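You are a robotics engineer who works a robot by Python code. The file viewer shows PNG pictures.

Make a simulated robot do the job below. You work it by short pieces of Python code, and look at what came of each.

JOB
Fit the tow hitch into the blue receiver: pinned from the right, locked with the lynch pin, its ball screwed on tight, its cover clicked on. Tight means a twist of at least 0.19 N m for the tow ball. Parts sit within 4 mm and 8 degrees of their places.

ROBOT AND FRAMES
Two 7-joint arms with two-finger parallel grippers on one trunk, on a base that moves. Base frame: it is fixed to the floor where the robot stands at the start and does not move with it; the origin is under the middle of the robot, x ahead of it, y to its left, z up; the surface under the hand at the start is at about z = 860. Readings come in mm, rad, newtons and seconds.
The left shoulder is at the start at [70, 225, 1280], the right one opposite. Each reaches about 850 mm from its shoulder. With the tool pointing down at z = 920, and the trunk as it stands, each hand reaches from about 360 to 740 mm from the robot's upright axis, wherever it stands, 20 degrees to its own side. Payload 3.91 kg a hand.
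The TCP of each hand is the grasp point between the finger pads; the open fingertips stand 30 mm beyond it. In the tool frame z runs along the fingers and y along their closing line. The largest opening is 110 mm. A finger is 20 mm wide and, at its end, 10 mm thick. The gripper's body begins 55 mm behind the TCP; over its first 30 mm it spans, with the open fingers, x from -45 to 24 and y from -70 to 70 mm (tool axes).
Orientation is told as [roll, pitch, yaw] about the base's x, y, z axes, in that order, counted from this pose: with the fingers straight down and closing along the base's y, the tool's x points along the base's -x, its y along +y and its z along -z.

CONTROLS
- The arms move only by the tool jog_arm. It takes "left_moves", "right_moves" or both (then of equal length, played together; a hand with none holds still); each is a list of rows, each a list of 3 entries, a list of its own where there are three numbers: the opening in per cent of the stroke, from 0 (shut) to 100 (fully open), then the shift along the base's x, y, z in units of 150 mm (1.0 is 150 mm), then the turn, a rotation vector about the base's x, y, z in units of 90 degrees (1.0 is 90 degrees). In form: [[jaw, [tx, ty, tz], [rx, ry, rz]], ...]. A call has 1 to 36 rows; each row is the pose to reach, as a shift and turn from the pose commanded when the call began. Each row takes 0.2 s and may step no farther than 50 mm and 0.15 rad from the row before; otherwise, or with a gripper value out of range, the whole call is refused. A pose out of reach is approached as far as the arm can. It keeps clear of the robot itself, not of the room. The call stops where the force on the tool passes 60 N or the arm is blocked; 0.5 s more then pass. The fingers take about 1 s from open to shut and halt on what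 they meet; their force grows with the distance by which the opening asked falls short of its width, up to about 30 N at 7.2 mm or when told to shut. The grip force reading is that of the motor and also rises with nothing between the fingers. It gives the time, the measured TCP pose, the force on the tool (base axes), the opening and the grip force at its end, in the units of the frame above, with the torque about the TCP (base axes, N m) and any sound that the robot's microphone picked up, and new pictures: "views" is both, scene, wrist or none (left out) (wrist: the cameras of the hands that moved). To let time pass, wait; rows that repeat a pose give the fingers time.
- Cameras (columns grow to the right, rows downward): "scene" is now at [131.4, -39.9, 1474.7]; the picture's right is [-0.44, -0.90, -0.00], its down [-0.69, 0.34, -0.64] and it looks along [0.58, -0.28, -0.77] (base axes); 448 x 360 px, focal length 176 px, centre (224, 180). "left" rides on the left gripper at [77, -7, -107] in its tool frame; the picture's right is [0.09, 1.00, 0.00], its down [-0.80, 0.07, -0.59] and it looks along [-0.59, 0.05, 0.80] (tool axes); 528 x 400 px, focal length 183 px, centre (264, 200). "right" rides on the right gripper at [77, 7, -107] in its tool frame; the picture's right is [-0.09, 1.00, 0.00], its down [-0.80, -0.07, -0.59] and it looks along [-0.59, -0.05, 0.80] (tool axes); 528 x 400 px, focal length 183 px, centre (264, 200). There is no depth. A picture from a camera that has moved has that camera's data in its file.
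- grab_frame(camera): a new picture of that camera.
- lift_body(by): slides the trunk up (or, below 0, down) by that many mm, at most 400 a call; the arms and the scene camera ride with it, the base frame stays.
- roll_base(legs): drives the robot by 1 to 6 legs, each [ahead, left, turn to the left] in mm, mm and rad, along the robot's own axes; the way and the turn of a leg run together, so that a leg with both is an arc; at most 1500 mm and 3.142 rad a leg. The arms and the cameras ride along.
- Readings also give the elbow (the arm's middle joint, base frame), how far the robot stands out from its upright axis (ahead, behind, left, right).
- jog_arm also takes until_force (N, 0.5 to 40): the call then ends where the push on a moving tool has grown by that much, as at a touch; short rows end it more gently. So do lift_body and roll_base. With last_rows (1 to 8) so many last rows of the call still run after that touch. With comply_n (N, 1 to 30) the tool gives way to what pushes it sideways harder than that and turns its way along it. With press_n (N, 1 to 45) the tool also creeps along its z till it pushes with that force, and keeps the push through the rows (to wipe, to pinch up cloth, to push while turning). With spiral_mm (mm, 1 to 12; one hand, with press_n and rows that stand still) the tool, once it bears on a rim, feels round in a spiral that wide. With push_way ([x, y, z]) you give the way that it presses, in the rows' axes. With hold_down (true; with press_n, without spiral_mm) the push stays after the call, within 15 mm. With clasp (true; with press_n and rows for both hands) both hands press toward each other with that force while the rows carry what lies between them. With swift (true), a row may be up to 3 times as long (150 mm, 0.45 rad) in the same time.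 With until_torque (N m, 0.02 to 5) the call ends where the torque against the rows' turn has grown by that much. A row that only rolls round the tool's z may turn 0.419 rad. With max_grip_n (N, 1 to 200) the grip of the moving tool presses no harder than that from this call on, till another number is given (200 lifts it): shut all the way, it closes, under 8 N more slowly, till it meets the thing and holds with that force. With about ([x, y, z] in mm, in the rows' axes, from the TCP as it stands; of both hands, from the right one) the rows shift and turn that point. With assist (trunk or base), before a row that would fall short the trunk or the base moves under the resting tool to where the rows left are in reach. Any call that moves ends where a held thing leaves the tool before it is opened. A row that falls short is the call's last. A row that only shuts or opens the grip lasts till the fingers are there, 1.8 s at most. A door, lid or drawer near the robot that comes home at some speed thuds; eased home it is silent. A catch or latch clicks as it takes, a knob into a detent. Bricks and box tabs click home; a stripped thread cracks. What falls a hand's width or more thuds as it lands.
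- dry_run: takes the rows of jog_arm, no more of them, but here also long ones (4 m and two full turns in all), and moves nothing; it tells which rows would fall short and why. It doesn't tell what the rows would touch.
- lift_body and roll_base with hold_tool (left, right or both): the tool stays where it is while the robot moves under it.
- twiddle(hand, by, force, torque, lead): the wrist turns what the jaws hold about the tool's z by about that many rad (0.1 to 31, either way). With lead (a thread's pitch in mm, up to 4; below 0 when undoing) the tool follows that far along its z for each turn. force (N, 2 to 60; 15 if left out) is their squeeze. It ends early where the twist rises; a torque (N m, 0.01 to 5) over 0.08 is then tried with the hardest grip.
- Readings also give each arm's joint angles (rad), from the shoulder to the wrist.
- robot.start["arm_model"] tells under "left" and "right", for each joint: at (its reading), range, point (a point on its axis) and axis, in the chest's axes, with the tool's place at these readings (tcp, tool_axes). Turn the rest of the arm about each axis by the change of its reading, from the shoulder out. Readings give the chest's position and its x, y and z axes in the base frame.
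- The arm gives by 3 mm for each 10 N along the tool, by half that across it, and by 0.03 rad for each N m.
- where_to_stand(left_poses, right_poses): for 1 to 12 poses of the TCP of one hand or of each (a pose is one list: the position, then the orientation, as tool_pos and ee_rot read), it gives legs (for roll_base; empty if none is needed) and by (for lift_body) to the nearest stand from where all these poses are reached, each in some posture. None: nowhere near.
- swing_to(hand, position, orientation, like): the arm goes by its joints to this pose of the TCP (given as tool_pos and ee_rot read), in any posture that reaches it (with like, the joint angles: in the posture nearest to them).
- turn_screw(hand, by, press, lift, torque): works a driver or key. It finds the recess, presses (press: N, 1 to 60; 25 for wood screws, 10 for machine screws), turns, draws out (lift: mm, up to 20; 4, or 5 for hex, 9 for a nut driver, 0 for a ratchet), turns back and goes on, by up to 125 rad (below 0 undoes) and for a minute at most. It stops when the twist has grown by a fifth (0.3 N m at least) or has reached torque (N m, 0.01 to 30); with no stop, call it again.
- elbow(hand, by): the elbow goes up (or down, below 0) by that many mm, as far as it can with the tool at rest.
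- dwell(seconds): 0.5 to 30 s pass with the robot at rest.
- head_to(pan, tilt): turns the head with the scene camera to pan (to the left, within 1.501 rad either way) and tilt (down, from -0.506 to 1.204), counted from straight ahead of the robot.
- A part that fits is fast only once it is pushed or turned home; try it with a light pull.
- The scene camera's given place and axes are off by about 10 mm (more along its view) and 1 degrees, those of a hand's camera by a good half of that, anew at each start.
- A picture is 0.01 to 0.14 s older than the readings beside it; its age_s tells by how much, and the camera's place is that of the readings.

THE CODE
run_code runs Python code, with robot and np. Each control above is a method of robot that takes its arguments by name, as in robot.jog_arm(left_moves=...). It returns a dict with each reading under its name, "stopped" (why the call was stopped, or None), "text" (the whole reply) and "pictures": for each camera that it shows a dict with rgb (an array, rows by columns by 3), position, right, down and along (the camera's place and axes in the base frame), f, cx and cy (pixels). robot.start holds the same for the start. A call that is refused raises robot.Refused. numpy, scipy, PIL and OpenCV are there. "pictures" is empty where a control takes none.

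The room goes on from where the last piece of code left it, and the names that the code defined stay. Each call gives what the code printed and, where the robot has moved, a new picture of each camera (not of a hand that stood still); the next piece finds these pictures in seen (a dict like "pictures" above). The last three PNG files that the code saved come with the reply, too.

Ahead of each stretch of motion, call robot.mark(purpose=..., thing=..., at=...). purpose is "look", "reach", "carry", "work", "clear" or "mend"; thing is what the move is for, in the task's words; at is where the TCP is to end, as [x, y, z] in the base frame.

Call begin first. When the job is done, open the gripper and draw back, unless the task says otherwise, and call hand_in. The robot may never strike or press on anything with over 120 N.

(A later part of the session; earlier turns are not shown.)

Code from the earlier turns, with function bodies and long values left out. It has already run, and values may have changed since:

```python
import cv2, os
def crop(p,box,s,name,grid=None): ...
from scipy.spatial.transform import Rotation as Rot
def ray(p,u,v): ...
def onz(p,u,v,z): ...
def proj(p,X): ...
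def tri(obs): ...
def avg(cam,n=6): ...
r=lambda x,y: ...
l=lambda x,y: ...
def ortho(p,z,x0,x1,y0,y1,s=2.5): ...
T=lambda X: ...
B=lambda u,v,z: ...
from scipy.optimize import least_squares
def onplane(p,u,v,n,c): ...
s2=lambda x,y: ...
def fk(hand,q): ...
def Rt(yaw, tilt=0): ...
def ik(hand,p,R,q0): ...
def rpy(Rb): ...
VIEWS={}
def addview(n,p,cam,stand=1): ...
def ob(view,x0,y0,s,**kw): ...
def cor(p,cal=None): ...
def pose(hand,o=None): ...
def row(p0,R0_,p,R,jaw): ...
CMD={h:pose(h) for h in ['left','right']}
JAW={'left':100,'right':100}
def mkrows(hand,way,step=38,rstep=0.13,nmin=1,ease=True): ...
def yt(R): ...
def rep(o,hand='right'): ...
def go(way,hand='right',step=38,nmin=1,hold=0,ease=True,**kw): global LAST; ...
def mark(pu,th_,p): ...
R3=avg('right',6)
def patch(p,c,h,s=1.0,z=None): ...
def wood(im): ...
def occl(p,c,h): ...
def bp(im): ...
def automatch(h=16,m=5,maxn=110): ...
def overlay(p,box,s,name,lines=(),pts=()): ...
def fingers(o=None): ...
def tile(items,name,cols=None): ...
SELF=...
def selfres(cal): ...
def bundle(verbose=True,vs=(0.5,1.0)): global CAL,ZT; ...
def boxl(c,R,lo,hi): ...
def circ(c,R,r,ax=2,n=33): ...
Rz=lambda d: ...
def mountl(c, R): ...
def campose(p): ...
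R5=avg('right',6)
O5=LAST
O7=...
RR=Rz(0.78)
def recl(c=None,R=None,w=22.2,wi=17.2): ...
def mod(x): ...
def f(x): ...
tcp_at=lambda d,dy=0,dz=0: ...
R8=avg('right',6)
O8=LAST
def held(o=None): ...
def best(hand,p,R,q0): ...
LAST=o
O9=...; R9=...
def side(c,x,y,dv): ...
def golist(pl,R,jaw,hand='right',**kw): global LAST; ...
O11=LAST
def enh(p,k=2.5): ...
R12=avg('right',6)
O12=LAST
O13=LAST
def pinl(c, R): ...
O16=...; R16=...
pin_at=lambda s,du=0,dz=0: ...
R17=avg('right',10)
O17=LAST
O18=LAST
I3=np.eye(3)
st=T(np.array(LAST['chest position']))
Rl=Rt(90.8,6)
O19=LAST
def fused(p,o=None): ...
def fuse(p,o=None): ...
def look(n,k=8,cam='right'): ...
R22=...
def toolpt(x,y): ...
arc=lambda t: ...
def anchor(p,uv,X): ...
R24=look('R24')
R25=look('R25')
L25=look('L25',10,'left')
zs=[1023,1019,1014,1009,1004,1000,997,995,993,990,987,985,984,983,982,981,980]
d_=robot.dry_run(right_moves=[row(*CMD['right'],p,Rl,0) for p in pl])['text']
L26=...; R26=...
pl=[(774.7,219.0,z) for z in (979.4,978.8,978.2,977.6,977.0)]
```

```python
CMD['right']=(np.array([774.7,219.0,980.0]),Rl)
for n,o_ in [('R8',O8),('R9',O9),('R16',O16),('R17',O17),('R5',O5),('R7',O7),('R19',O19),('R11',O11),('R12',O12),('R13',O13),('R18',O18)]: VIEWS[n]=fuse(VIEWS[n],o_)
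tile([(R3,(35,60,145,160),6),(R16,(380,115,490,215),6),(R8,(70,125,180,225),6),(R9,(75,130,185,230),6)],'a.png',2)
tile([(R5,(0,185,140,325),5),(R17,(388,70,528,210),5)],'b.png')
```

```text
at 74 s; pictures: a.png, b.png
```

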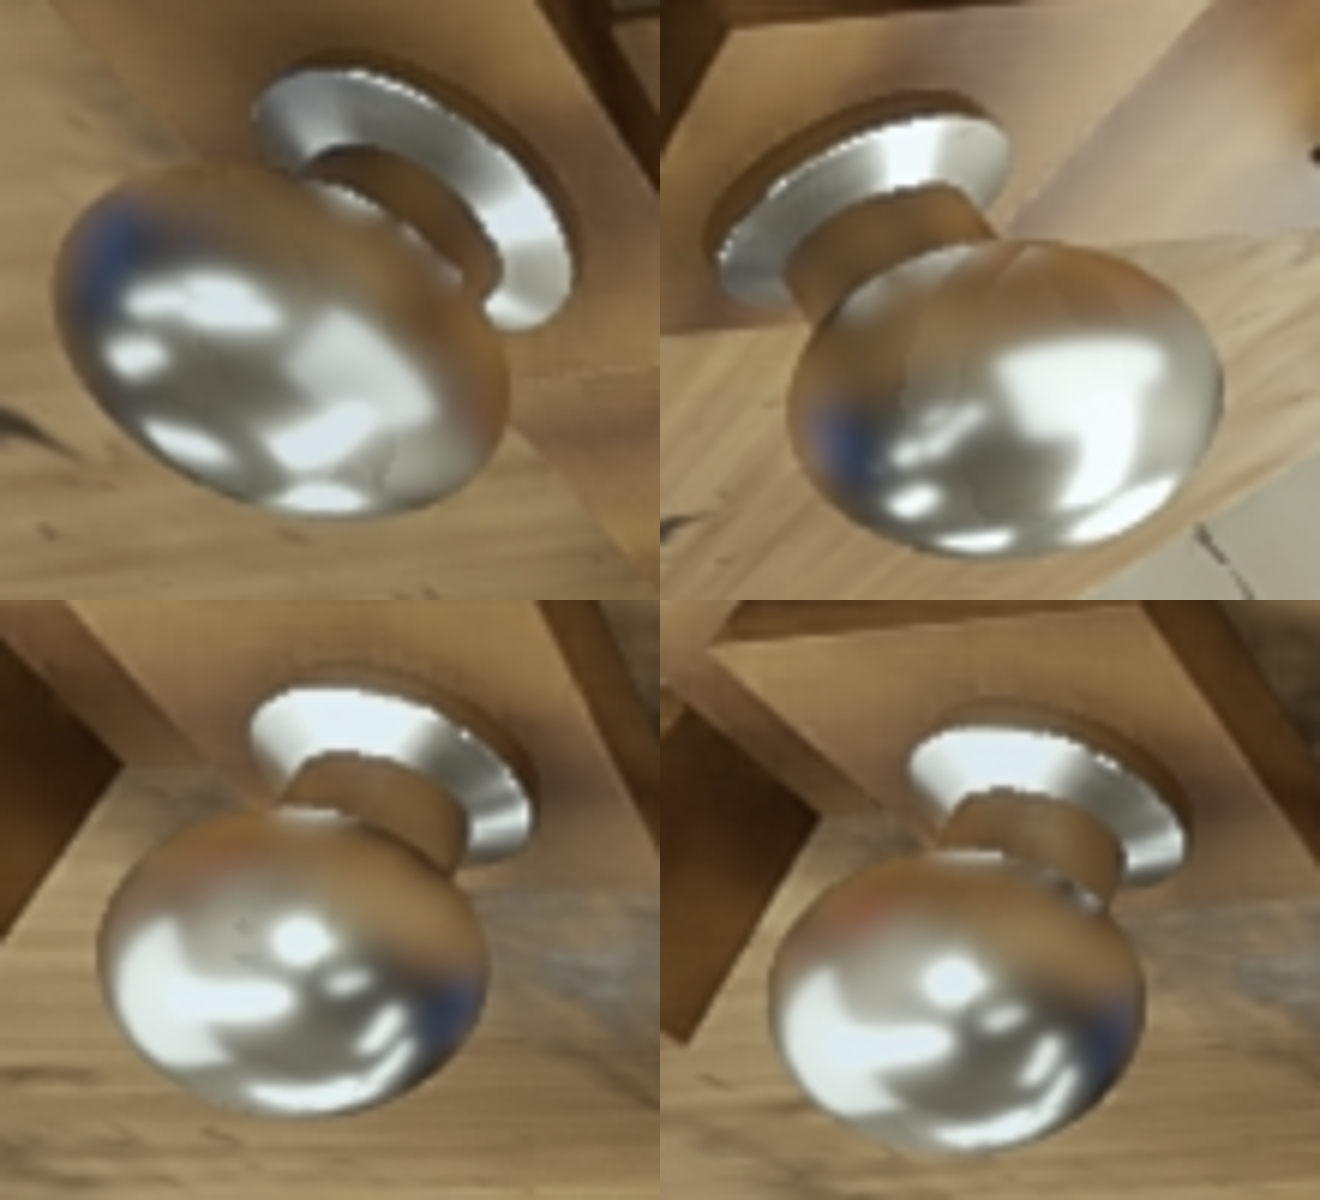

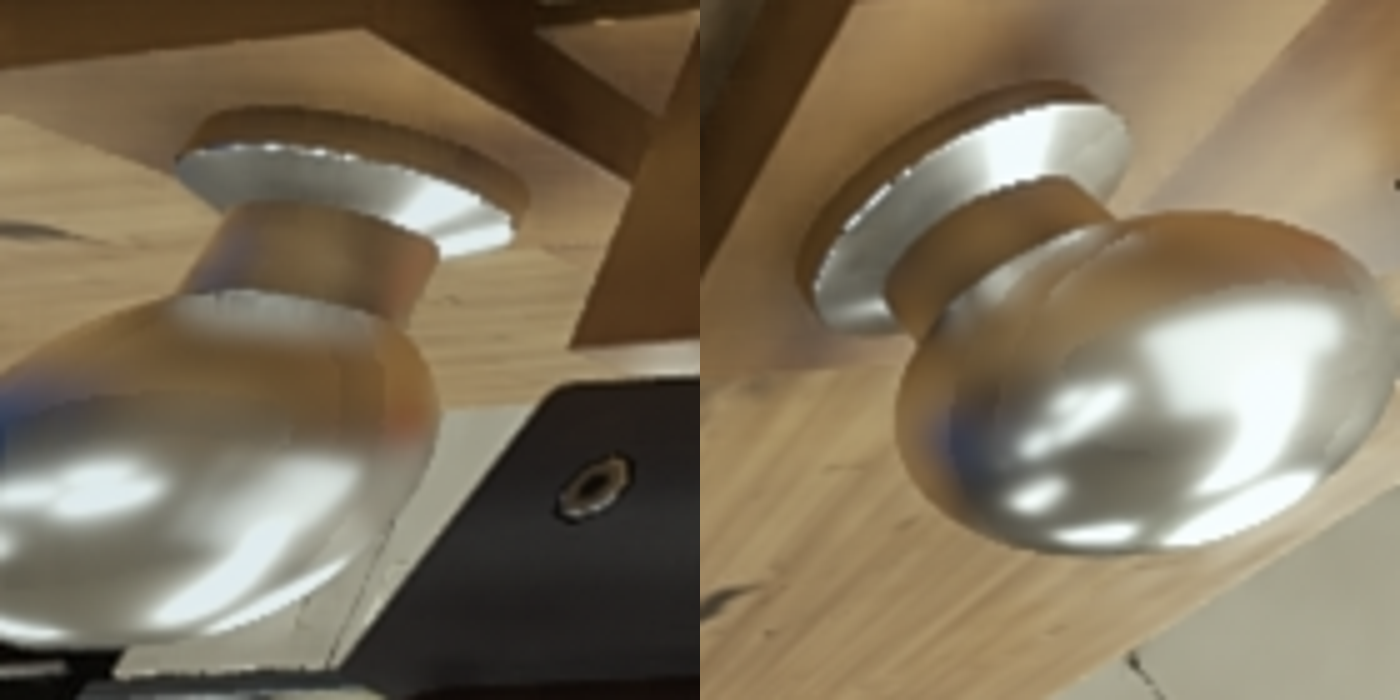

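```python
sil={'R3':(35,60,6,[(53,290),(340,520),(512,390),(210,162),(150,448),(470,485),(85,205)]),
'R16':(380-110,115,6,[(1224,390),(1015,559),(787,400),(1040,240),(1160,515),(850,512),(1170,290)]),
'R8':(70,25,6,[(97,965),(300,1118),(490,965),(150,852),(160,1075),(430,1072)]),
'R9':(75-110,30,6,[(768,1010),(960,1153),(1147,995),(825,895),(830,1112),(1090,1108)]),
'R5':(0,185,5,[(440,410),(120,645),(350,570),(60,340)]),
'R17':(388-140,70,5,[(896,410),(1120,556),(1220,209),(1310,490),(960,515),(1350,255)])}
rays=[ray(cor(VIEWS[n]),x0+x/s,y0+y/s) for n,(x0,y0,s,qs) in sil.items() for x,y in qs]
s_=least_squares(lambda x:[np.linalg.norm(np.cross(x[:3]-o_,d))-x[3] for o_,d in rays],np.r_[B(627,56,932),22]);BL=T(s_.x[:3]);RB=s_.x[3];print(BL,RB,s_.fun.round(1))
def ringfit(items):
    f=lambda x:[np.linalg.norm(T(onz(cor(VIEWS[n]),sil[n][0]+a/sil[n][2],sil[n][1]+b/sil[n][2],x[0]))[:2]-BL[:2])-x[1] for n,qs in items.items() for a,b in qs]
    s_=least_squares(f,[885,20]);return s_.x,s_.fun.round(1)
print('flange top',ringfit({'R3':[(252,120),(340,67),(572,275),(520,330)],'R16':[(718,270),(940,117),(1012,160)],'R5':[(175,165),(260,146),(515,230)],'R17':[(814,295),(1070,103),(1130,140),(860,334)]}))
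print('flange bottom',ringfit({'R3':[(345,50),(581,255)],'R16':[(703,245),(920,90)],'R5':[(280,106),(528,195),(205,120)],'R17':[(798,262),(1040,80)]}))
tile([(R26,(415,85,480,150),8),(R24,(360,65,425,130),8),(R12,(222,92,287,157),8),(R22,(360,55,425,120),8)],'a.png',2)
```

```text
[626.91  54.39 925.94] 23.51626611966284 [-0.8 -0.7  1.   0.5 -1.5  0.5  0.  -0.5  1.   0.7 -1.   1.3  0.4 -1.3  0.1 -0.1  0.3  0.2  0.3 -0.8  0.6  0.2 -0.1  0.2  0.4 -0.4 -0.4 -1.1 -0.1  0.7 -0.1
  0.8 -0.2  0.5 -0.5 -0.3]
flange top (array([886.3 ,  20.85]), array([-0.3,  0.7,  0.7,  0.1,  0.6, -1.8, -0.6,  0.7,  0.9, -0.6, -0.3, -0.9,  0.1,  0.6]))
flange bottom (array([879.29,  20.53]), array([ 0.2,  0.2,  0.9, -1.7,  1. , -0.9,  1.2, -0.4, -0.6]))
at 74 s; pictures: a.png
```

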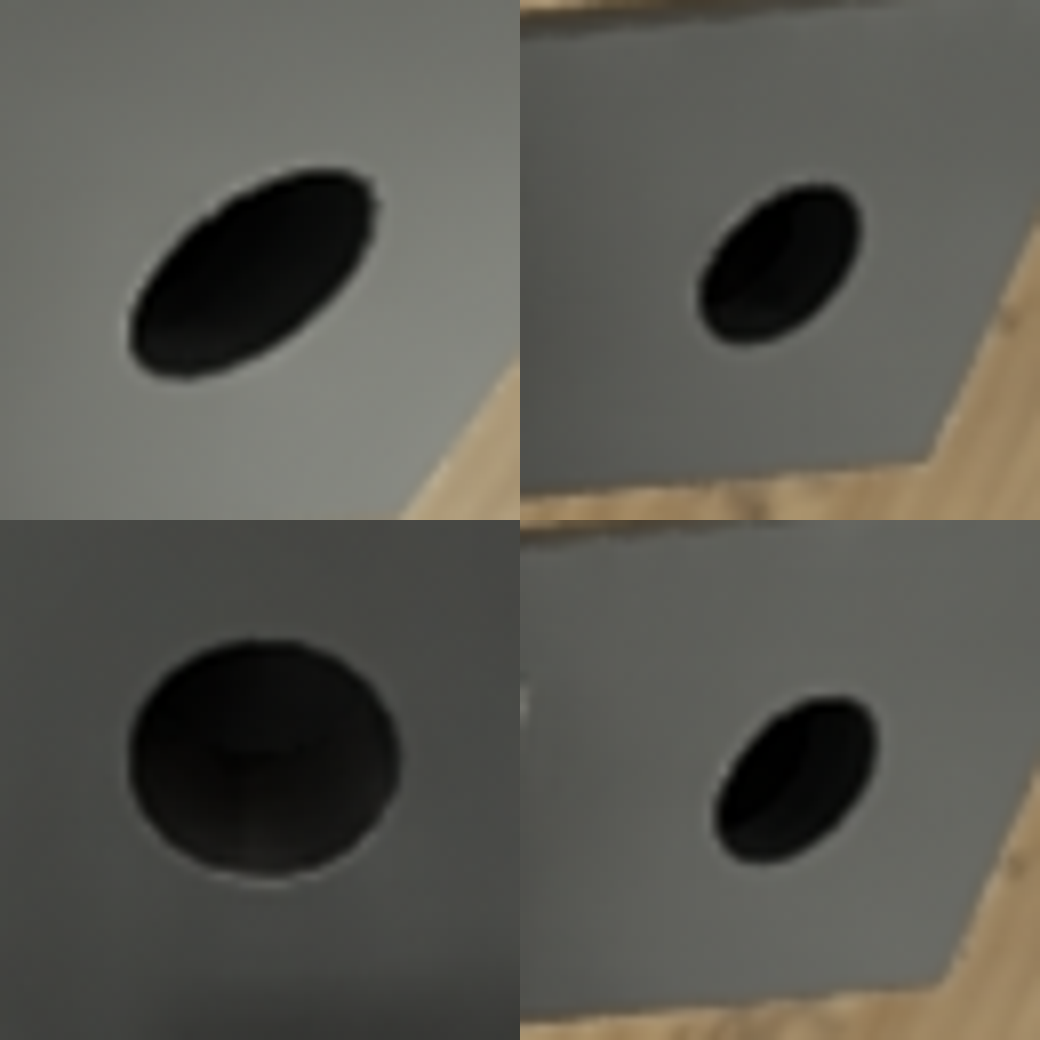

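```python
def darkhole(p,box,z,thr=45):
    g_=p['rgb'][box[1]:box[3],box[0]:box[2]].mean(2).astype(np.float32);g_=cv2.resize(g_,None,fx=8,fy=8,interpolation=cv2.INTER_LINEAR)
    cs_,_=cv2.findContours((g_<thr).astype(np.uint8),cv2.RETR_EXTERNAL,cv2.CHAIN_APPROX_NONE);k=max(cs_,key=cv2.contourArea)[::6,0]
    c=cor(p);X=np.array([T(onz(c,box[0]+(x+.5)/8,box[1]+(y+.5)/8,z))[:2] for x,y in k])
    s_=least_squares(lambda x:np.linalg.norm(X-x[:2],axis=1)-x[2],np.r_[X.mean(0),8]);return s_.x
for z in(940,942,944):
    print(z,[darkhole(VIEWS[n],b,z) for n,b in [('R26',(415,85,480,150)),('R24',(360,65,425,130)),('R12',(222,92,287,157)),('R22',(360,55,425,120)),('R23',(360,80,400,125)),('R25',(385,80,425,125))]])
for yw in(90,60):
    Rb=Rt(yw,0)
    way=[((775,219,1010),Rl,20),((700,130,1030),Rb,60),((627,54,990),Rb,60),((627,54,940),Rb,60),((627,54,1030),Rb,60),((651,186,1040),Rb,60),((651,186,1000),Rb,60)]
    print(robot.dry_run(right_moves=[row(*CMD['right'],*w) for w in way])['text'],best('right',np.array([651,186,1010])-st,Rb,np.array([1.7,.1,-2.1,1.5,-1,.2,1.5])))
```

```text
940 [array([646.55, 187.4 ,   8.26]), array([647.94, 186.86,   8.21]), array([652.17, 184.79,   8.67]), array([648.66, 187.26,   8.19]), array([648.01, 186.92,   8.22]), array([647.79, 187.04,   8.26])]
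942 [array([648.48, 186.54,   8.12]), array([649.2 , 186.25,   8.13]), array([650.73, 184.89,   8.47]), array([649.91, 186.75,   8.11]), array([649.17, 186.27,   8.13]), array([649.19, 186.4 ,   8.17])]
944 [array([650.41, 185.67,   7.99]), array([650.46, 185.65,   8.04]), array([649.29, 184.99,   8.26]), array([651.15, 186.24,   8.02]), array([650.33, 185.61,   8.04]), array([650.59, 185.75,   8.07])]
every row is in reach (array([ 1.68,  0.11, -2.13,  1.45, -1.03,  0.17,  1.35]), np.float64(0.432), np.float64(0.0))
every row is in reach (array([ 1.68,  0.11, -2.13,  1.45, -1.03,  0.17,  1.88]), np.float64(0.432), np.float64(0.0))
at 74 s; pictures: scene
```

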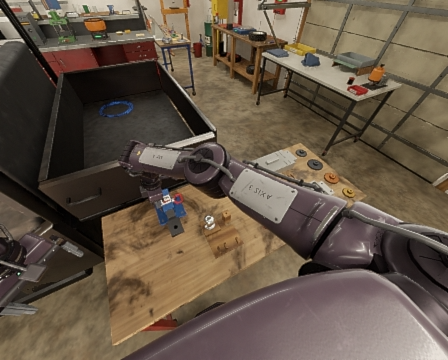

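```python
p_=np.array([774.7,218.6,980.6])
mark('clear','lynch pin',p_)
golist([p_]*2,Rl,20)
R28=look('R28')
Rb=Rt(90,0);gb=np.array([627.2,54.4,938.])
mark('reach','tow ball',gb+[0,0,48])
go([((774.5,219.5,1010),Rl,20),((755,195,1030),Rt(90,5),35),((660,85,1020),Rb,60),(gb+[0,0,48],Rb,60)],step=30)
R29=look('R29');O29=LAST;L29=look('L29',10,'left');S29=look('S29',10,'scene')
bl=[circ(BL+[0,0,1],I3,24),circ([BL[0],BL[1],886.3],I3,20.85)]
overlay(R29,(205,105,325,215),8,'a.png',bl+fingers());tile([(L26,(5,60,85,125),9),(L29,(5,60,85,125),9)],'b.png')
```

```text
t 75.8 stop None | p [773.87 217.82 980.6 ] yaw,tilt,roll [90.7   6.07  0.  ] F [ 0.11 -0.6   0.1 ] M [ 0.    0.02 -0.01] gap 21.8 grip 0.0 q [1.403, -0.246, -2.087, 0.436, -1.117, 0.422, 0.801]
    right joints allow a turn about the tool's z of : [0.698, -4.363]
R28 tcp [773.72 217.76 980.49] minus cmd [-0.98 -0.84 -0.11]
t 78.6 stop None | p [626.99  55.91 987.2 ] yaw,tilt,roll [90.02  0.17  0.06] F [-0.2  -0.92 -0.4 ] M [ 0.    0.   -0.01] gap 66.3 grip 0.1 q [1.485, 0.583, -1.916, 1.674, -1.182, -0.112, 1.07]
    right joints allow a turn about the tool's z of : [2.094, -4.363]
R29 tcp [625.97  56.19 986.58] minus cmd [-1.23  1.79  0.58]
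at 79 s; pictures: scene, right, a.png, b.png
```

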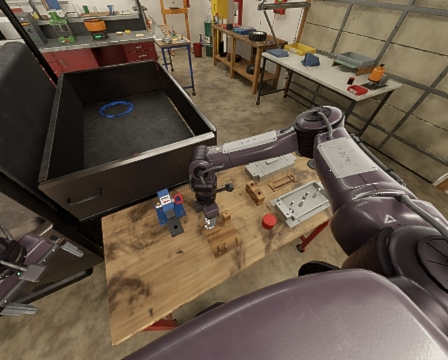

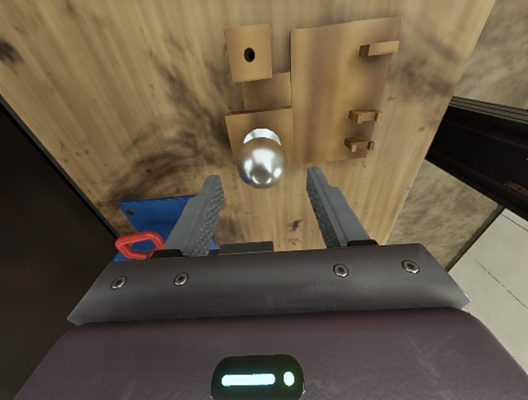

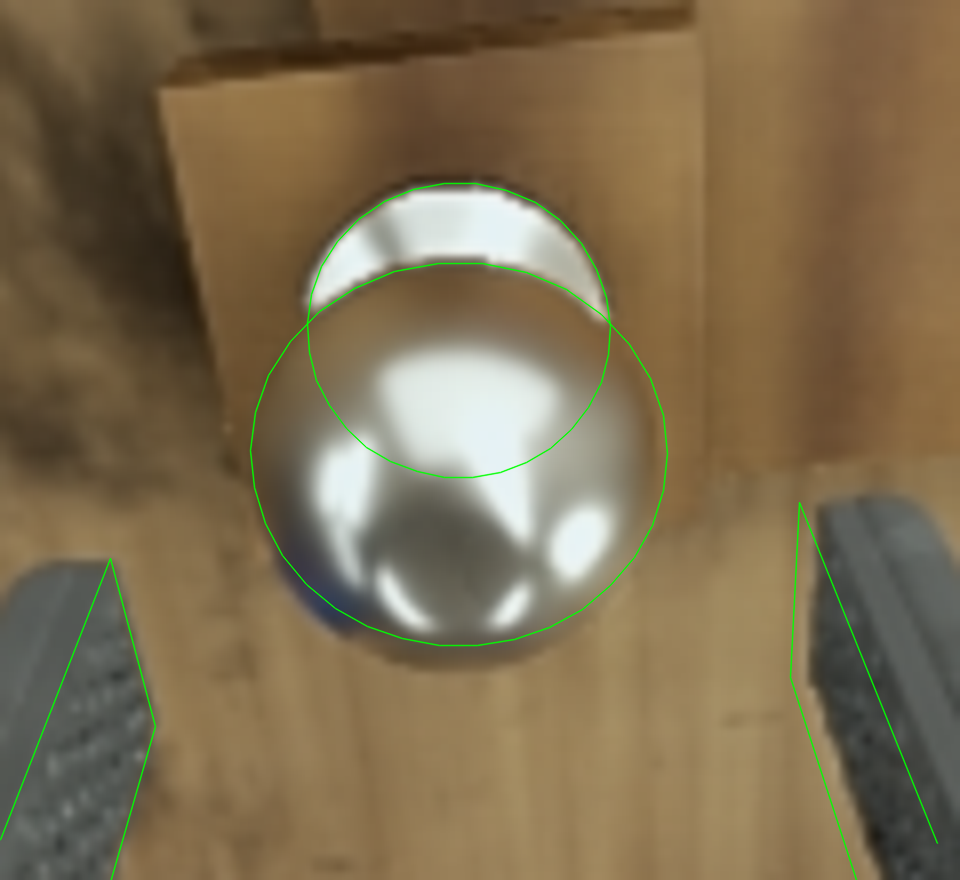

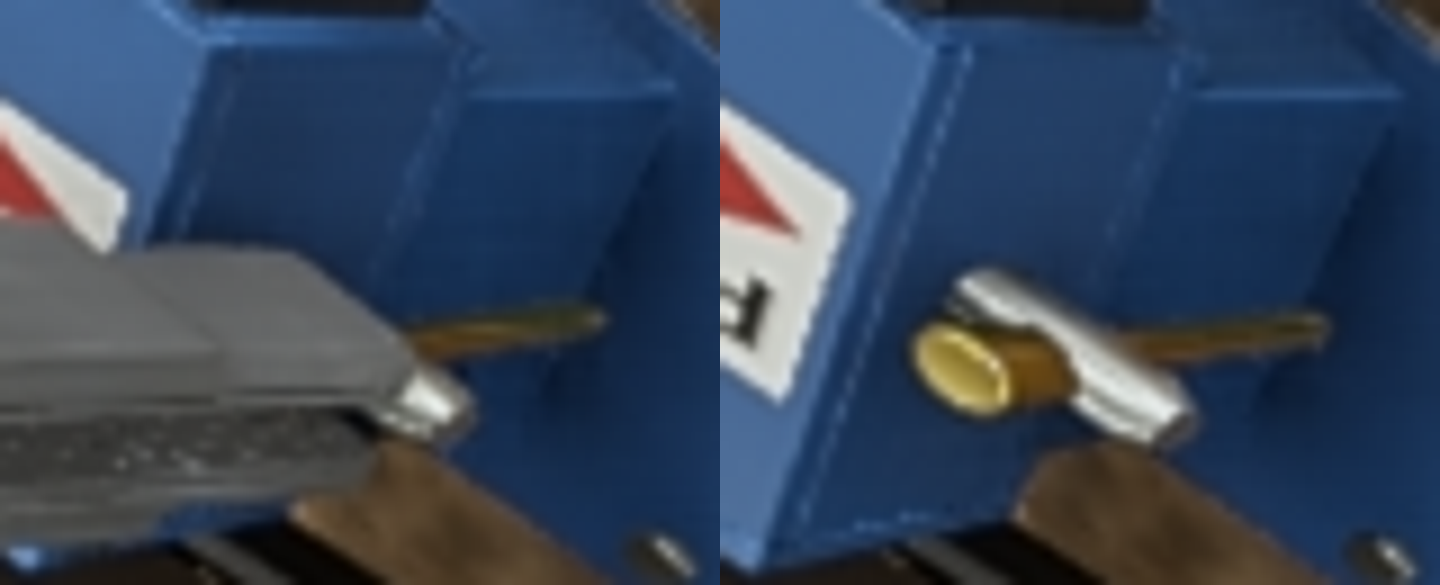

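```python
gb=np.array([627.8,53.4,938.])
mark('reach','tow ball',gb)
go([(gb,Rb,56)],step=18)
R30=look('R30');O30=LAST
overlay(R30,(205,130,325,240),8,'a.png',bl+fingers())
```

```text
t 79.6 stop None | p [627.01  54.11 938.8 ] yaw,tilt,roll [90.02  0.17  0.06] F [-0.6  -0.11  0.3 ] M [-0.01  0.01 -0.01] gap 63.4 grip 0.0 q [1.412, 0.536, -1.979, 1.571, -1.075, -0.136, 1.016]
    right joints allow a turn about the tool's z of : [2.094, -4.189]
R30 tcp [626.77  53.92 938.54] minus cmd [-1.03  0.52  0.54]
at 80 s; pictures: scene, right, a.png
```

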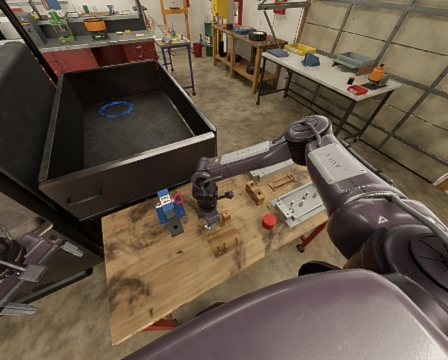

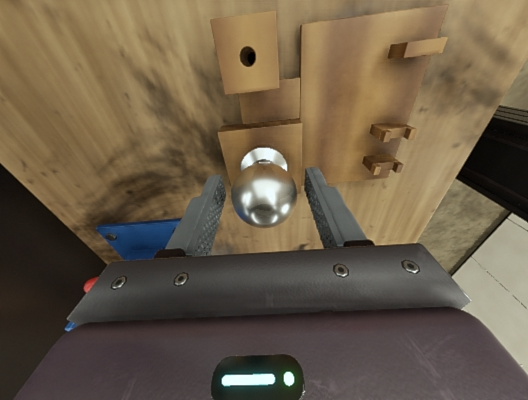

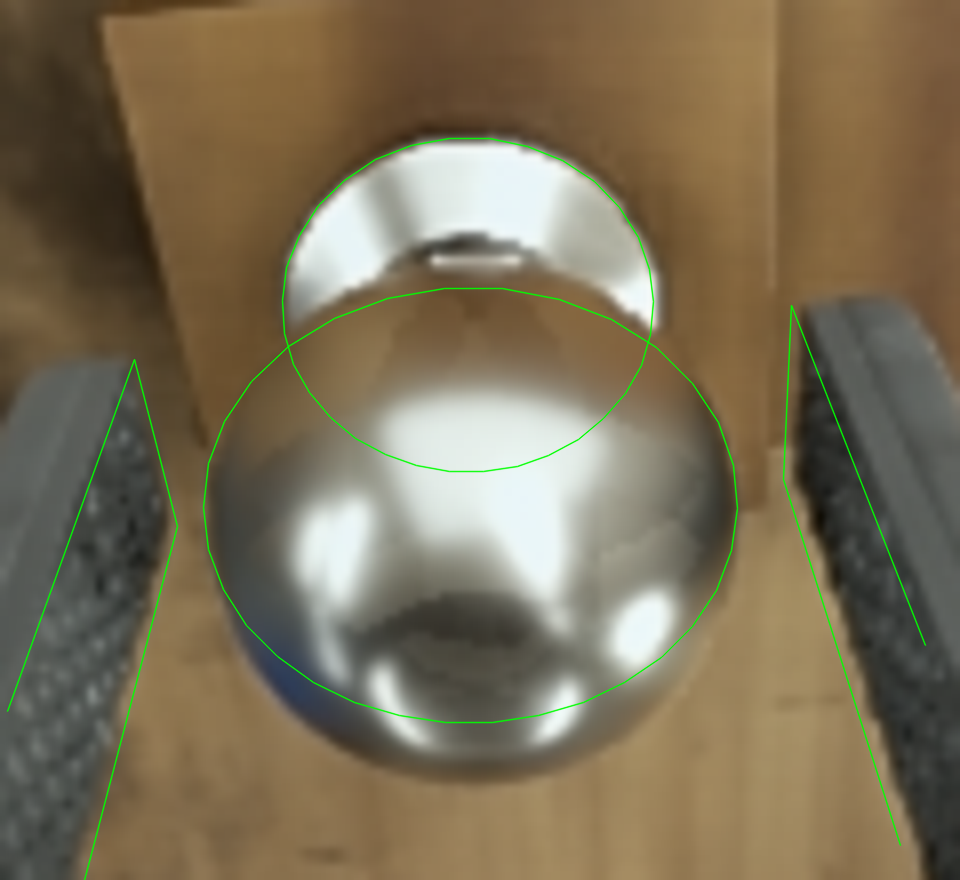

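```python
gb2=gb+[0,0.3,0]
o=go([(gb2,Rb,0)],hold=2)
R31=look('R31');O31=LAST
HB=np.array([650.0,185.9,943.3])
Rb2=Rot.from_rotvec(np.radians([0,-0.8,0])).as_matrix()@Rb
if 42<o['right_finger_gap']<51 and o['right_grasp_force']>15:
    g=np.array([HB[0]-1.0,HB[1]-1.5,1028.])
    mark('carry','tow ball',g)
    go([(gb2+[0,0,30],Rb,0),(gb2+[0,2,65],Rb,0),((634,95,1042),Rb2,0),((646,165,1044),Rb2,0),(g,Rb2,0)],step=26)
    R32=look('R32');O32=LAST;L32=look('L32',10,'left')
    tile([(R31,(195,110,335,240),5),(R32,(195,110,335,240),5)],'a.png');crop(R32,(30,60,330,220),4.5,'b.png');crop(L32,(0,0,100,110),7,'c.png')
```

```text
t 80.9 stop None | p [626.69  54.1  938.4 ] yaw,tilt,roll [90.02  0.17 -0.  ] F [ 0.92 -0.2  -1.1 ] M [-0.05  0.03  0.  ] gap 47.2 grip 29.6 q [1.41, 0.538, -1.977, 1.574, -1.075, -0.14, 1.018]
    left_mean force : [-0.26, 0.31, 0.33]
    right_mean force : [0.73, -0.5, 0.06]
    right joints allow a turn about the tool's z of : [2.094, -4.189]
R31 tcp [626.44  53.94 938.12] minus cmd [-1.36  0.24  0.12]
t 83.3 stop None | p [ 647.61  185.8  1027.1 ] yaw,tilt,roll [90.07  0.4  -0.69] F [ 0.91 -1.05 -5.8 ] M [0.02 0.01 0.03] gap 47.2 grip 30.4 q [1.609, 0.178, -1.951, 1.475, -1.189, 0.059, 1.293]
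    right joints allow a turn about the tool's z of : [1.745, -4.712]
R32 tcp [ 648.22  186.23 1027.43] minus cmd [-0.78  1.83 -0.57]
at 83 s; pictures: scene, right, a.png, b.png, c.png
```

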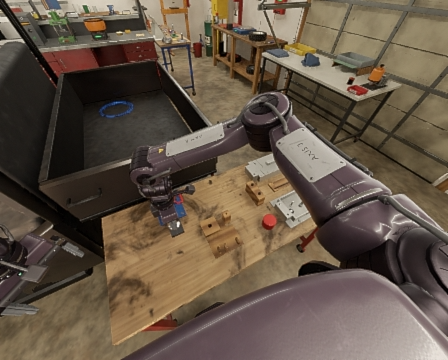

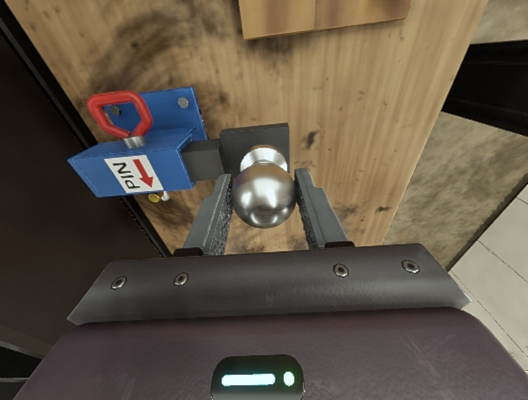

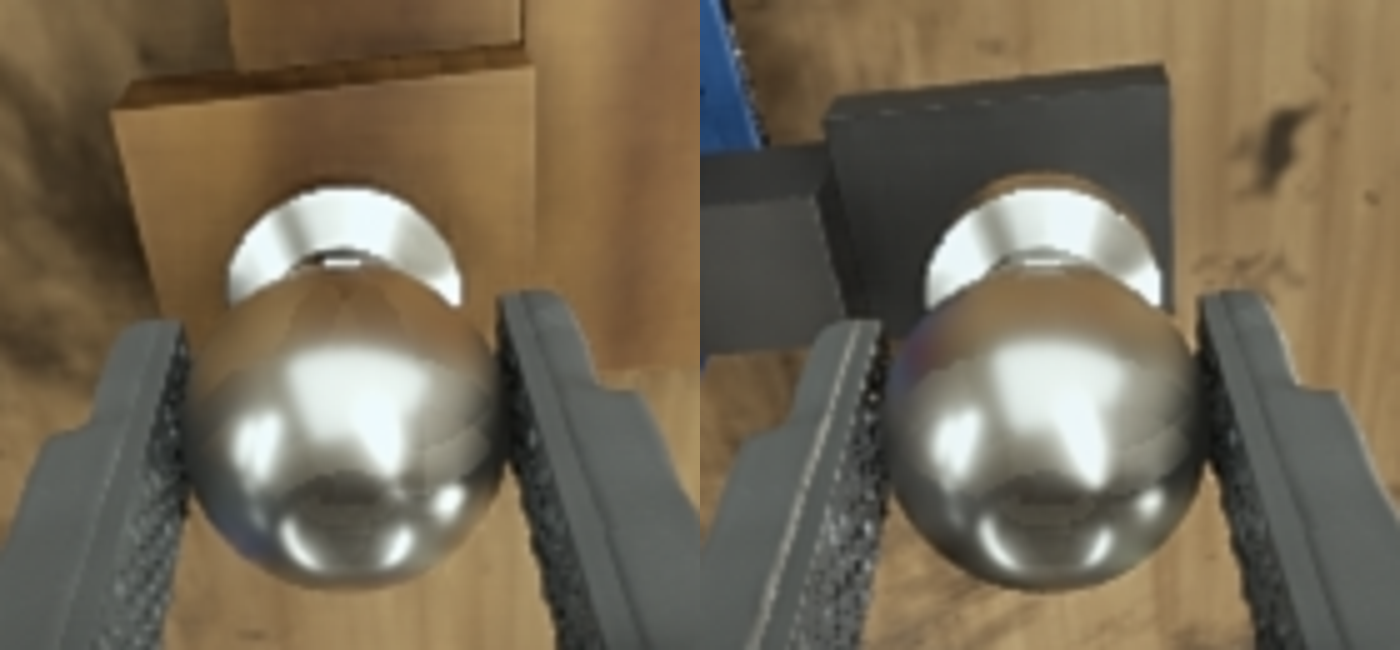

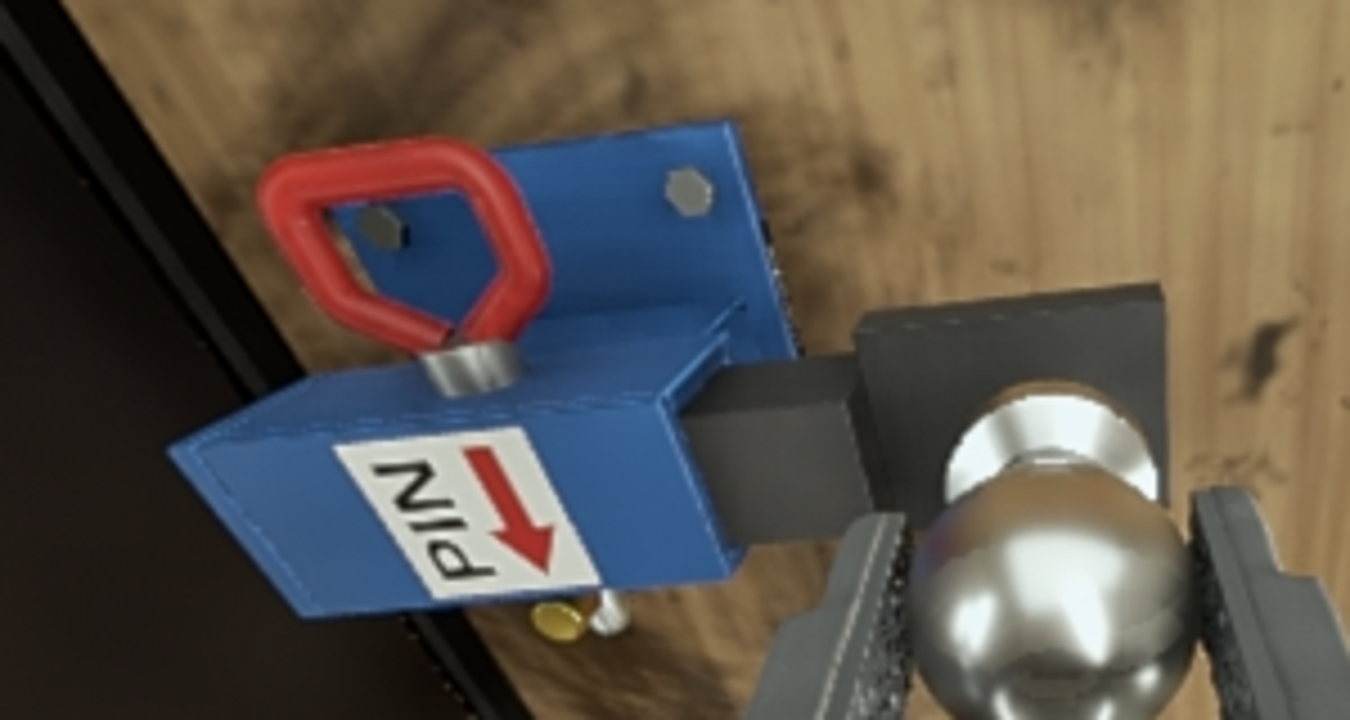

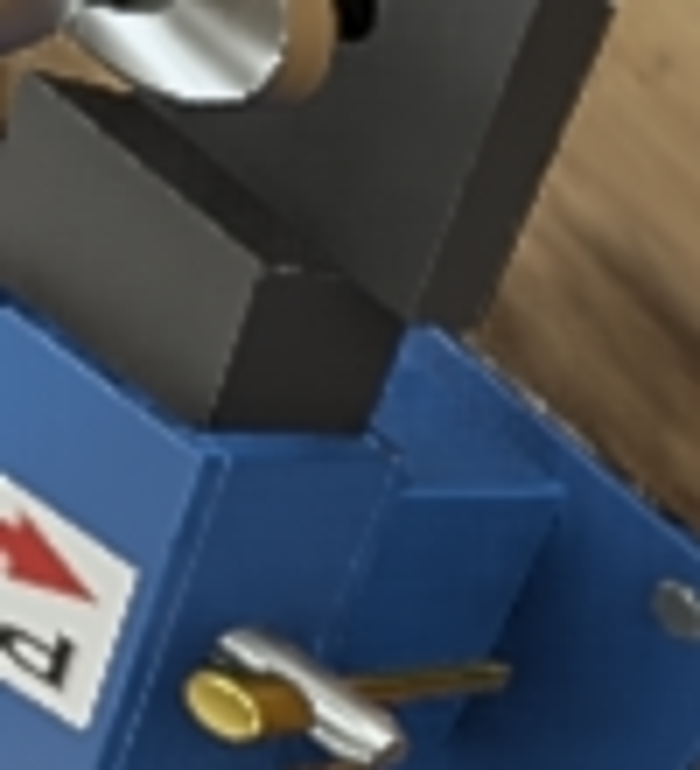

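```python
c=cor(R32);pp=lambda x,y,z:T(onz(c,195+(x-700)/5,110+y/5,z))
a,b=pp(822,122,944),pp(1168,84,942.9);a2,b2=pp(832,100,928.4),pp(1164,64,927.3);print(a,b,a2,b2)
for a_,b_ in((a,b),(a2,b2)): print('hole',b_+(a_-b_)*27.1/68.3+RR@[0,24.9,0])
def flange(p,box=(236,142,292,172)):
    g_=cv2.resize(p['rgb'][box[1]:box[3],box[0]:box[2],2].astype(np.float32),None,fx=8,fy=8,interpolation=cv2.INTER_LINEAR);X=[]
    for x in range(45,400,10):
        ys=np.where(g_[:,x]>120)[0]
        if len(ys):
            o_,d=ray(cor(SELF),box[0]+(x+.5)/8,box[1]+ys[0]/8);X.append((o_+d*(52-o_[2])/d[2])[:2])
    X=np.array(X);return least_squares(lambda x:np.linalg.norm(X-x[:2],axis=1)-x[2],[0,0,21],loss='soft_l1',f_scale=.2).x
print(flange(R31),flange(R32))
print('stud',R32['tcp']+R32['R']@[-0.3,0,70])
Hm=np.array([650.0,185.9,943.3]);Rm=RR@Rot.from_euler('y',-0.9,degrees=True).as_matrix()
overlay(R32,(175,110,305,200),9,'a.png',mountl(Hm+Rm@[172.2,0,0.4],Rm))
```

```text
[689.77 161.86 944.  ] [623.09 160.88 942.9 ] [690.91 162.22 928.4 ] [622.32 161.38 927.3 ]
hole [649.21 186.17 943.34]
hole [649.19 186.61 927.74]
[-0.4  -0.05 20.7 ] [-0.32 -0.02 20.73]
stud [649.08 187.02 957.44]
at 83 s; pictures: a.png
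```

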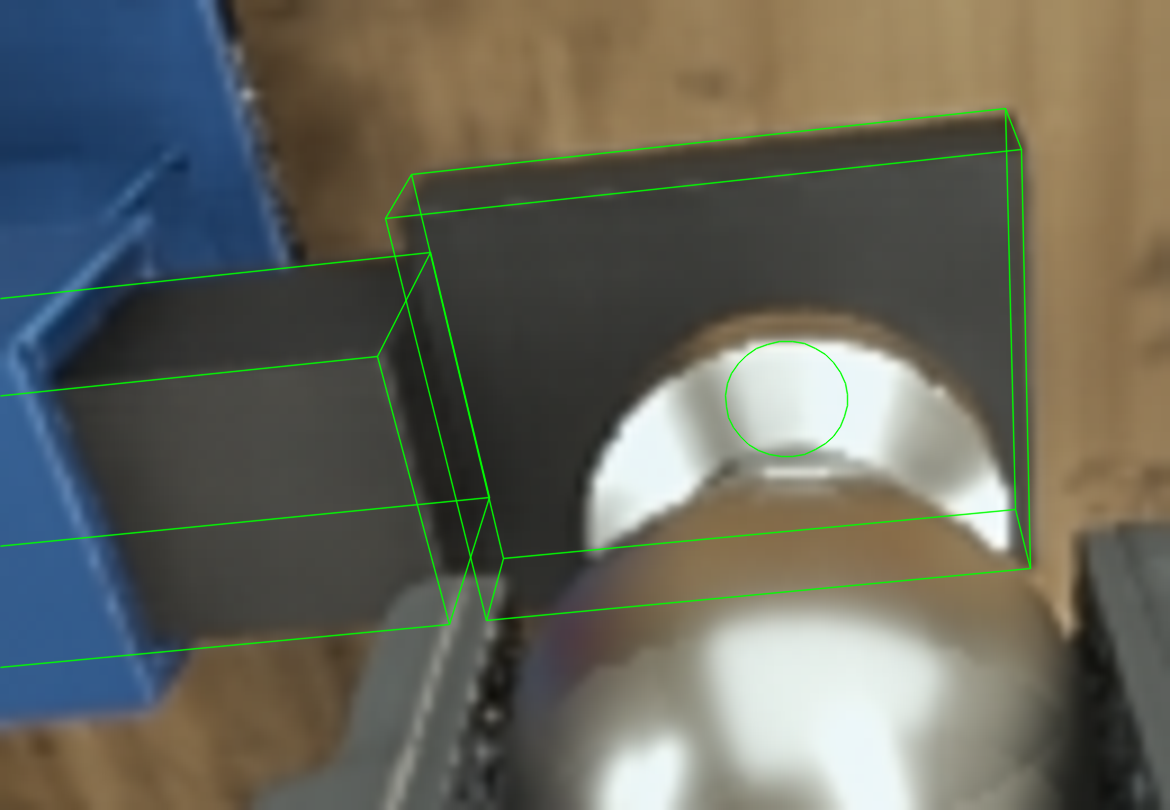

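```python
g0=CMD['right'][0]+[0.4,0.1,0]
mark('carry','tow ball',(g0[0],g0[1],1008))
golist([(g0[0],g0[1],z) for z in [1025,1022]+list(np.arange(1020,1000,-1.5))],Rb2,0,until_force=4)
R33=look('R33');O33=LAST;L33=look('L33',10,'left');print(flange(R33),'stud',R33['tcp']+R33['R']@[-0.3,0,70])
overlay(R33,(175,110,305,200),9,'a.png',mountl(Hm+Rm@[172.2,0,0.4],Rm));crop(L33,(0,0,100,70),9,'c.png')
```

```text
t 86.3 stop stopped in row 13 (right hand): the force on the tool changed by as much as was asked; the commanded pose now lies on the row's line, as far along as the tool got | p [ 648.64  185.01 1008.7 ] yaw,tilt,roll [90.07  0.4  -0.86] F [-0.04 -0.76 -5.9 ] M [ 0.03  0.03 -0.06] gap 47.2 grip 29.2 q [1.574, 0.168, -1.969, 1.449, -1.166, 0.033, 1.279]
    right joints allow a turn about the tool's z of : [1.92, -4.712]
    stopped in row 13 (right hand) : the force on the tool changed by as much as was asked; the commanded pose now lies on the row's line, as far along as the tool got
R33 tcp [ 649.22  185.21 1008.81] minus cmd [0.58 0.21 0.11]
[-0.43  0.31 21.03] stud [650.29 185.98 938.82]
at 86 s; pictures: scene, right, a.png, c.png
```

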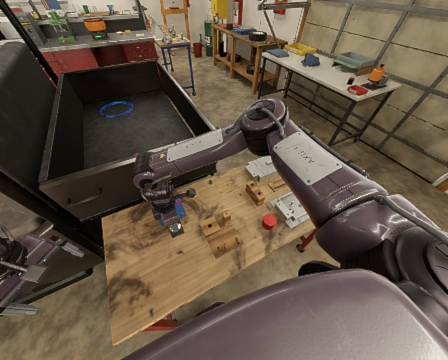

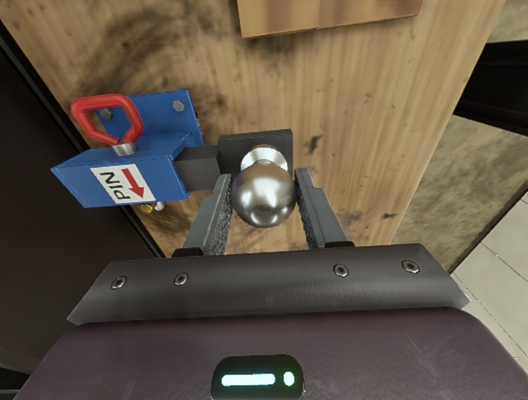

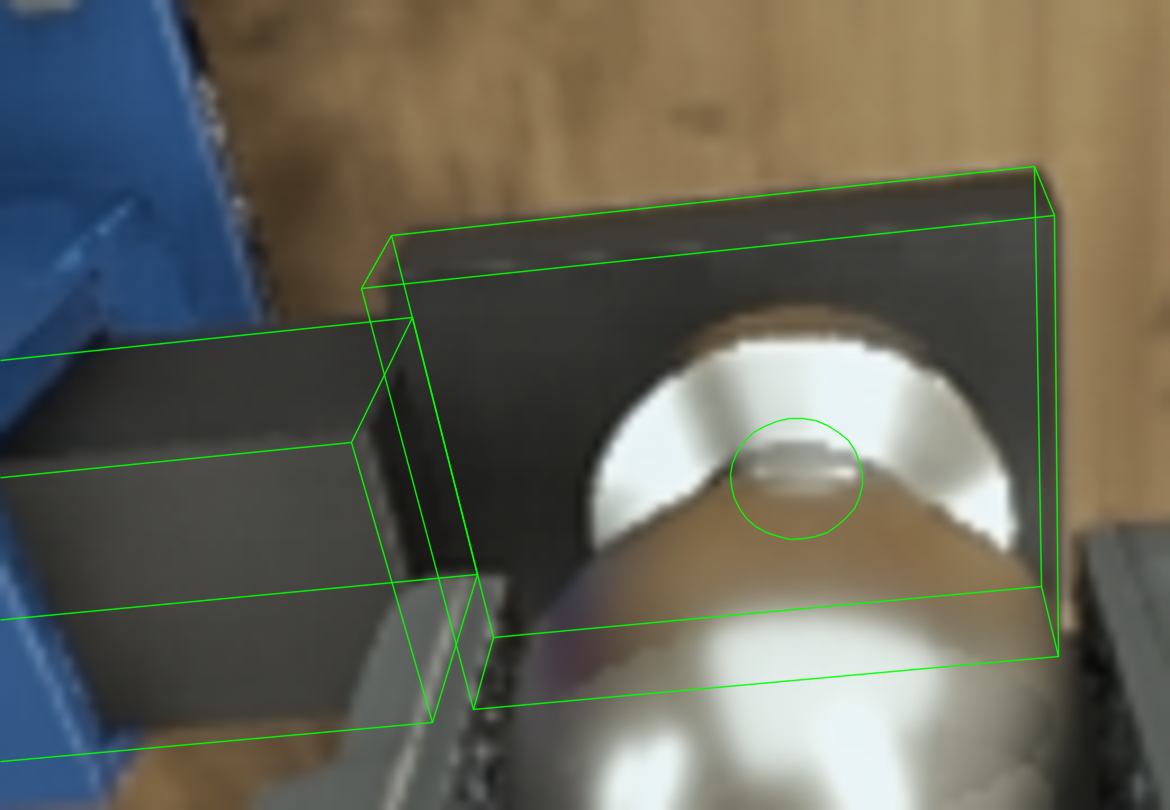

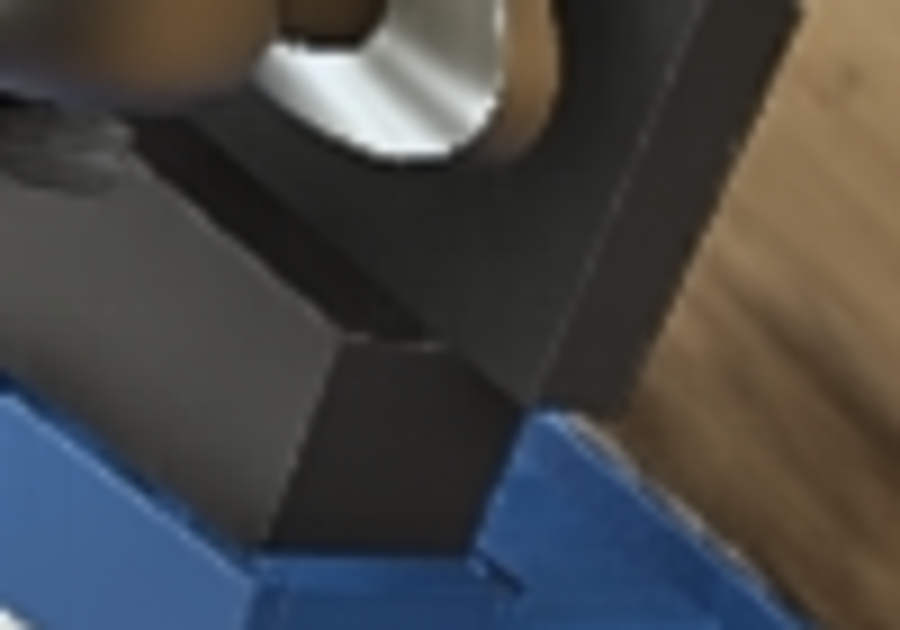

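```python
mark('work','tow ball',(648.8,185,1006))
o=robot.jog_arm(right_moves=[[0,[0,0,0],[0,0,0]]]*2,press_n=10,spiral_mm=2.5);LAST=o;rep(o);CMD['right']=pose('right')
R34=look('R34');O34=LAST;L34=look('L34',10,'left');print(flange(R34),'stud',R34['tcp']+R34['R']@[-0.3,0,70])
overlay(R34,(175,110,305,200),9,'a.png',mountl(Hm+Rm@[172.2,0,0.4],Rm));crop(L34,(0,0,100,70),9,'c.png')
```

```text
t 94.1 stop stopped in row 2 (right hand): it sank and bears again, or is held from two sides; the commanded pose is now the measured one | p [ 649.74  185.51 1009.7 ] yaw,tilt,roll [90.36  0.29 -0.69] F [-3.12 -0.5  -3.2 ] M [ 0.02 -0.05  0.05] gap 47.2 grip 30.0 q [1.564, 0.164, -1.955, 1.429, -1.178, 0.035, 1.26]
    left_mean force : [0.04, 0.15, 0.03]
    right_mean force : [-1.64, -1.08, 1.93]
    right joints allow a turn about the tool's z of : [1.92, -4.538]
    the right tool went since the first touch : [2.3, -0.4, 0.9]
    stopped in row 2 (right hand) : it sank and bears again, or is held from two sides; the commanded pose is now the measured one
R34 tcp [ 649.46  185.37 1010.11] minus cmd [-0.28 -0.14  0.41]
[-0.55  0.27 21.03] stud [650.19 186.01 940.12]
at 94 s; pictures: scene, a.png, c.png
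```

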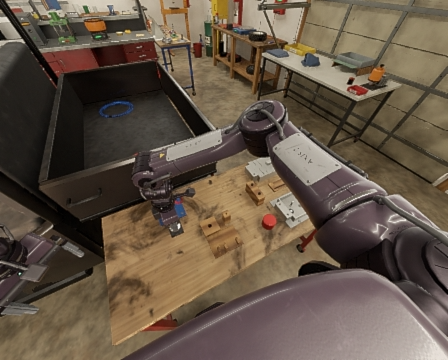

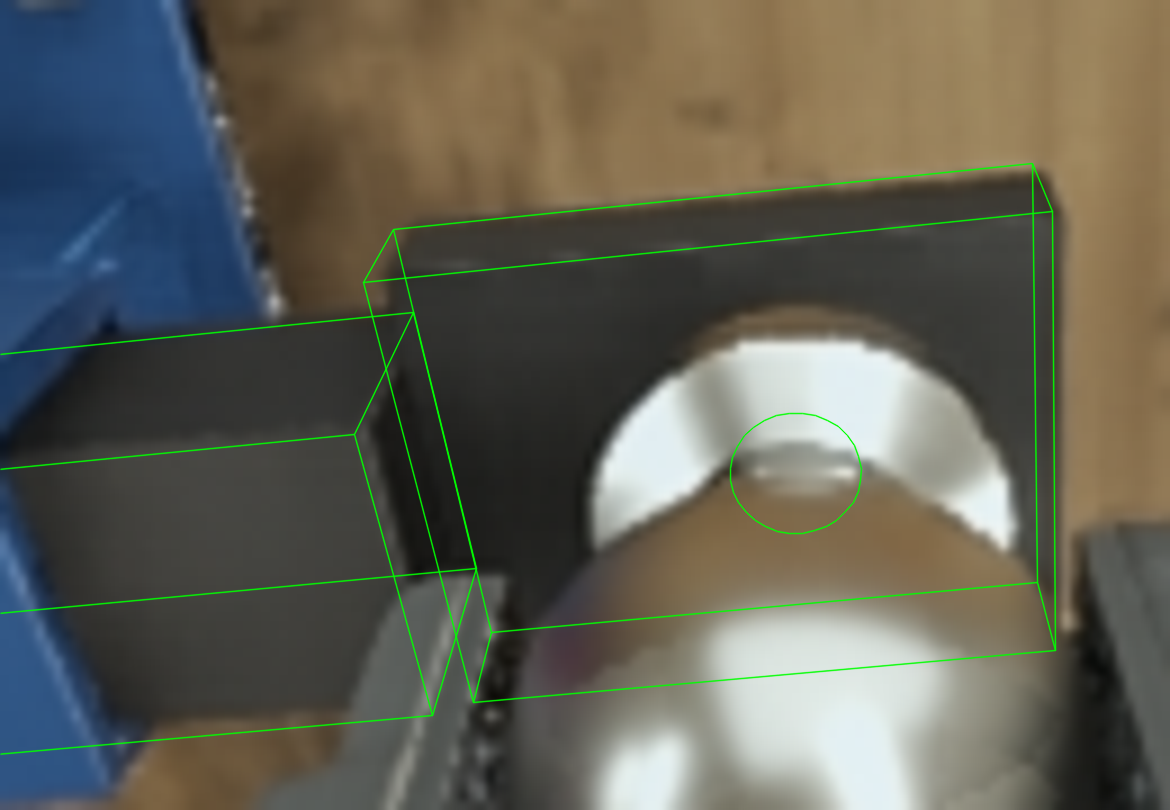

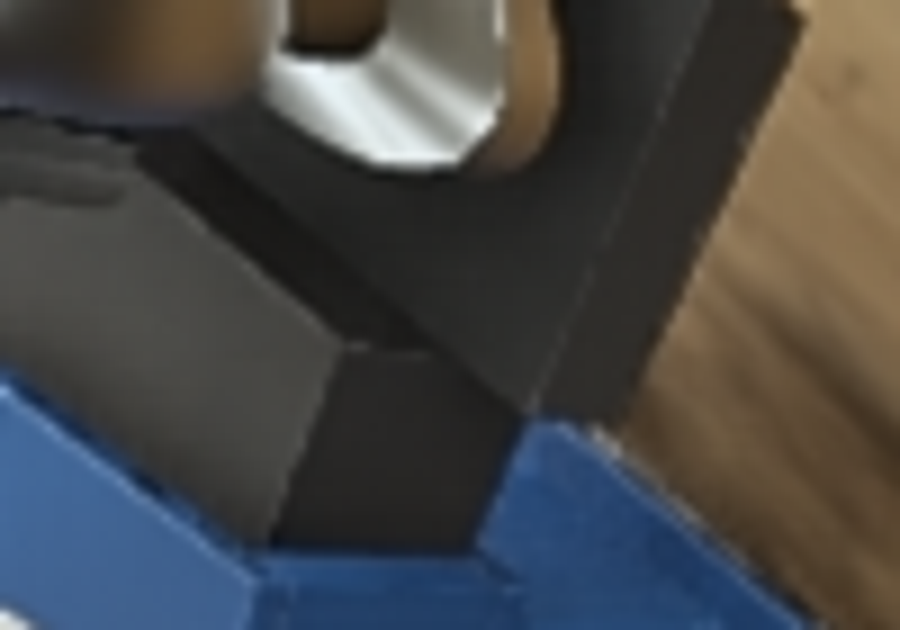

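```python
mark('work','tow ball',(649.5,185.3,1003))
o=robot.twiddle(hand='right',by=6.3,force=20,torque=0.3,lead=2.0);LAST=o;rep(o);CMD['right']=pose('right');JAW['right']=o['right_finger_gap']/1.1
R35=look('R35');O35=LAST;L35=look('L35',10,'left')
crop(R35,(175,100,355,250),6,'a.png');tile([(L34,(10,0,90,70),9),(L35,(10,0,90,70),9)],'c.png')
```

```text
t 112.7 stop None | p [ 647.99  185.62 1009.3 ] yaw,tilt,roll [89.39  0.46 -1.49] F [ 1.14 -0.22 -0.3 ] M [ 0.03 -0.01  0.  ] gap 71.0 grip 0.0 q [1.316, 0.225, -1.6, 1.382, -1.414, -0.25, 1.14]
    left_mean force : [-0.28, -0.2, 0.3]
    right_mean force : [-0.05, -0.02, -0.18]
    fingers rolled : 6.301
    strokes : 4
R35 tcp [ 648.1   186.87 1009.11] minus cmd [ 0.11  1.25 -0.19]
at 113 s; pictures: scene, right, a.png, c.png
```

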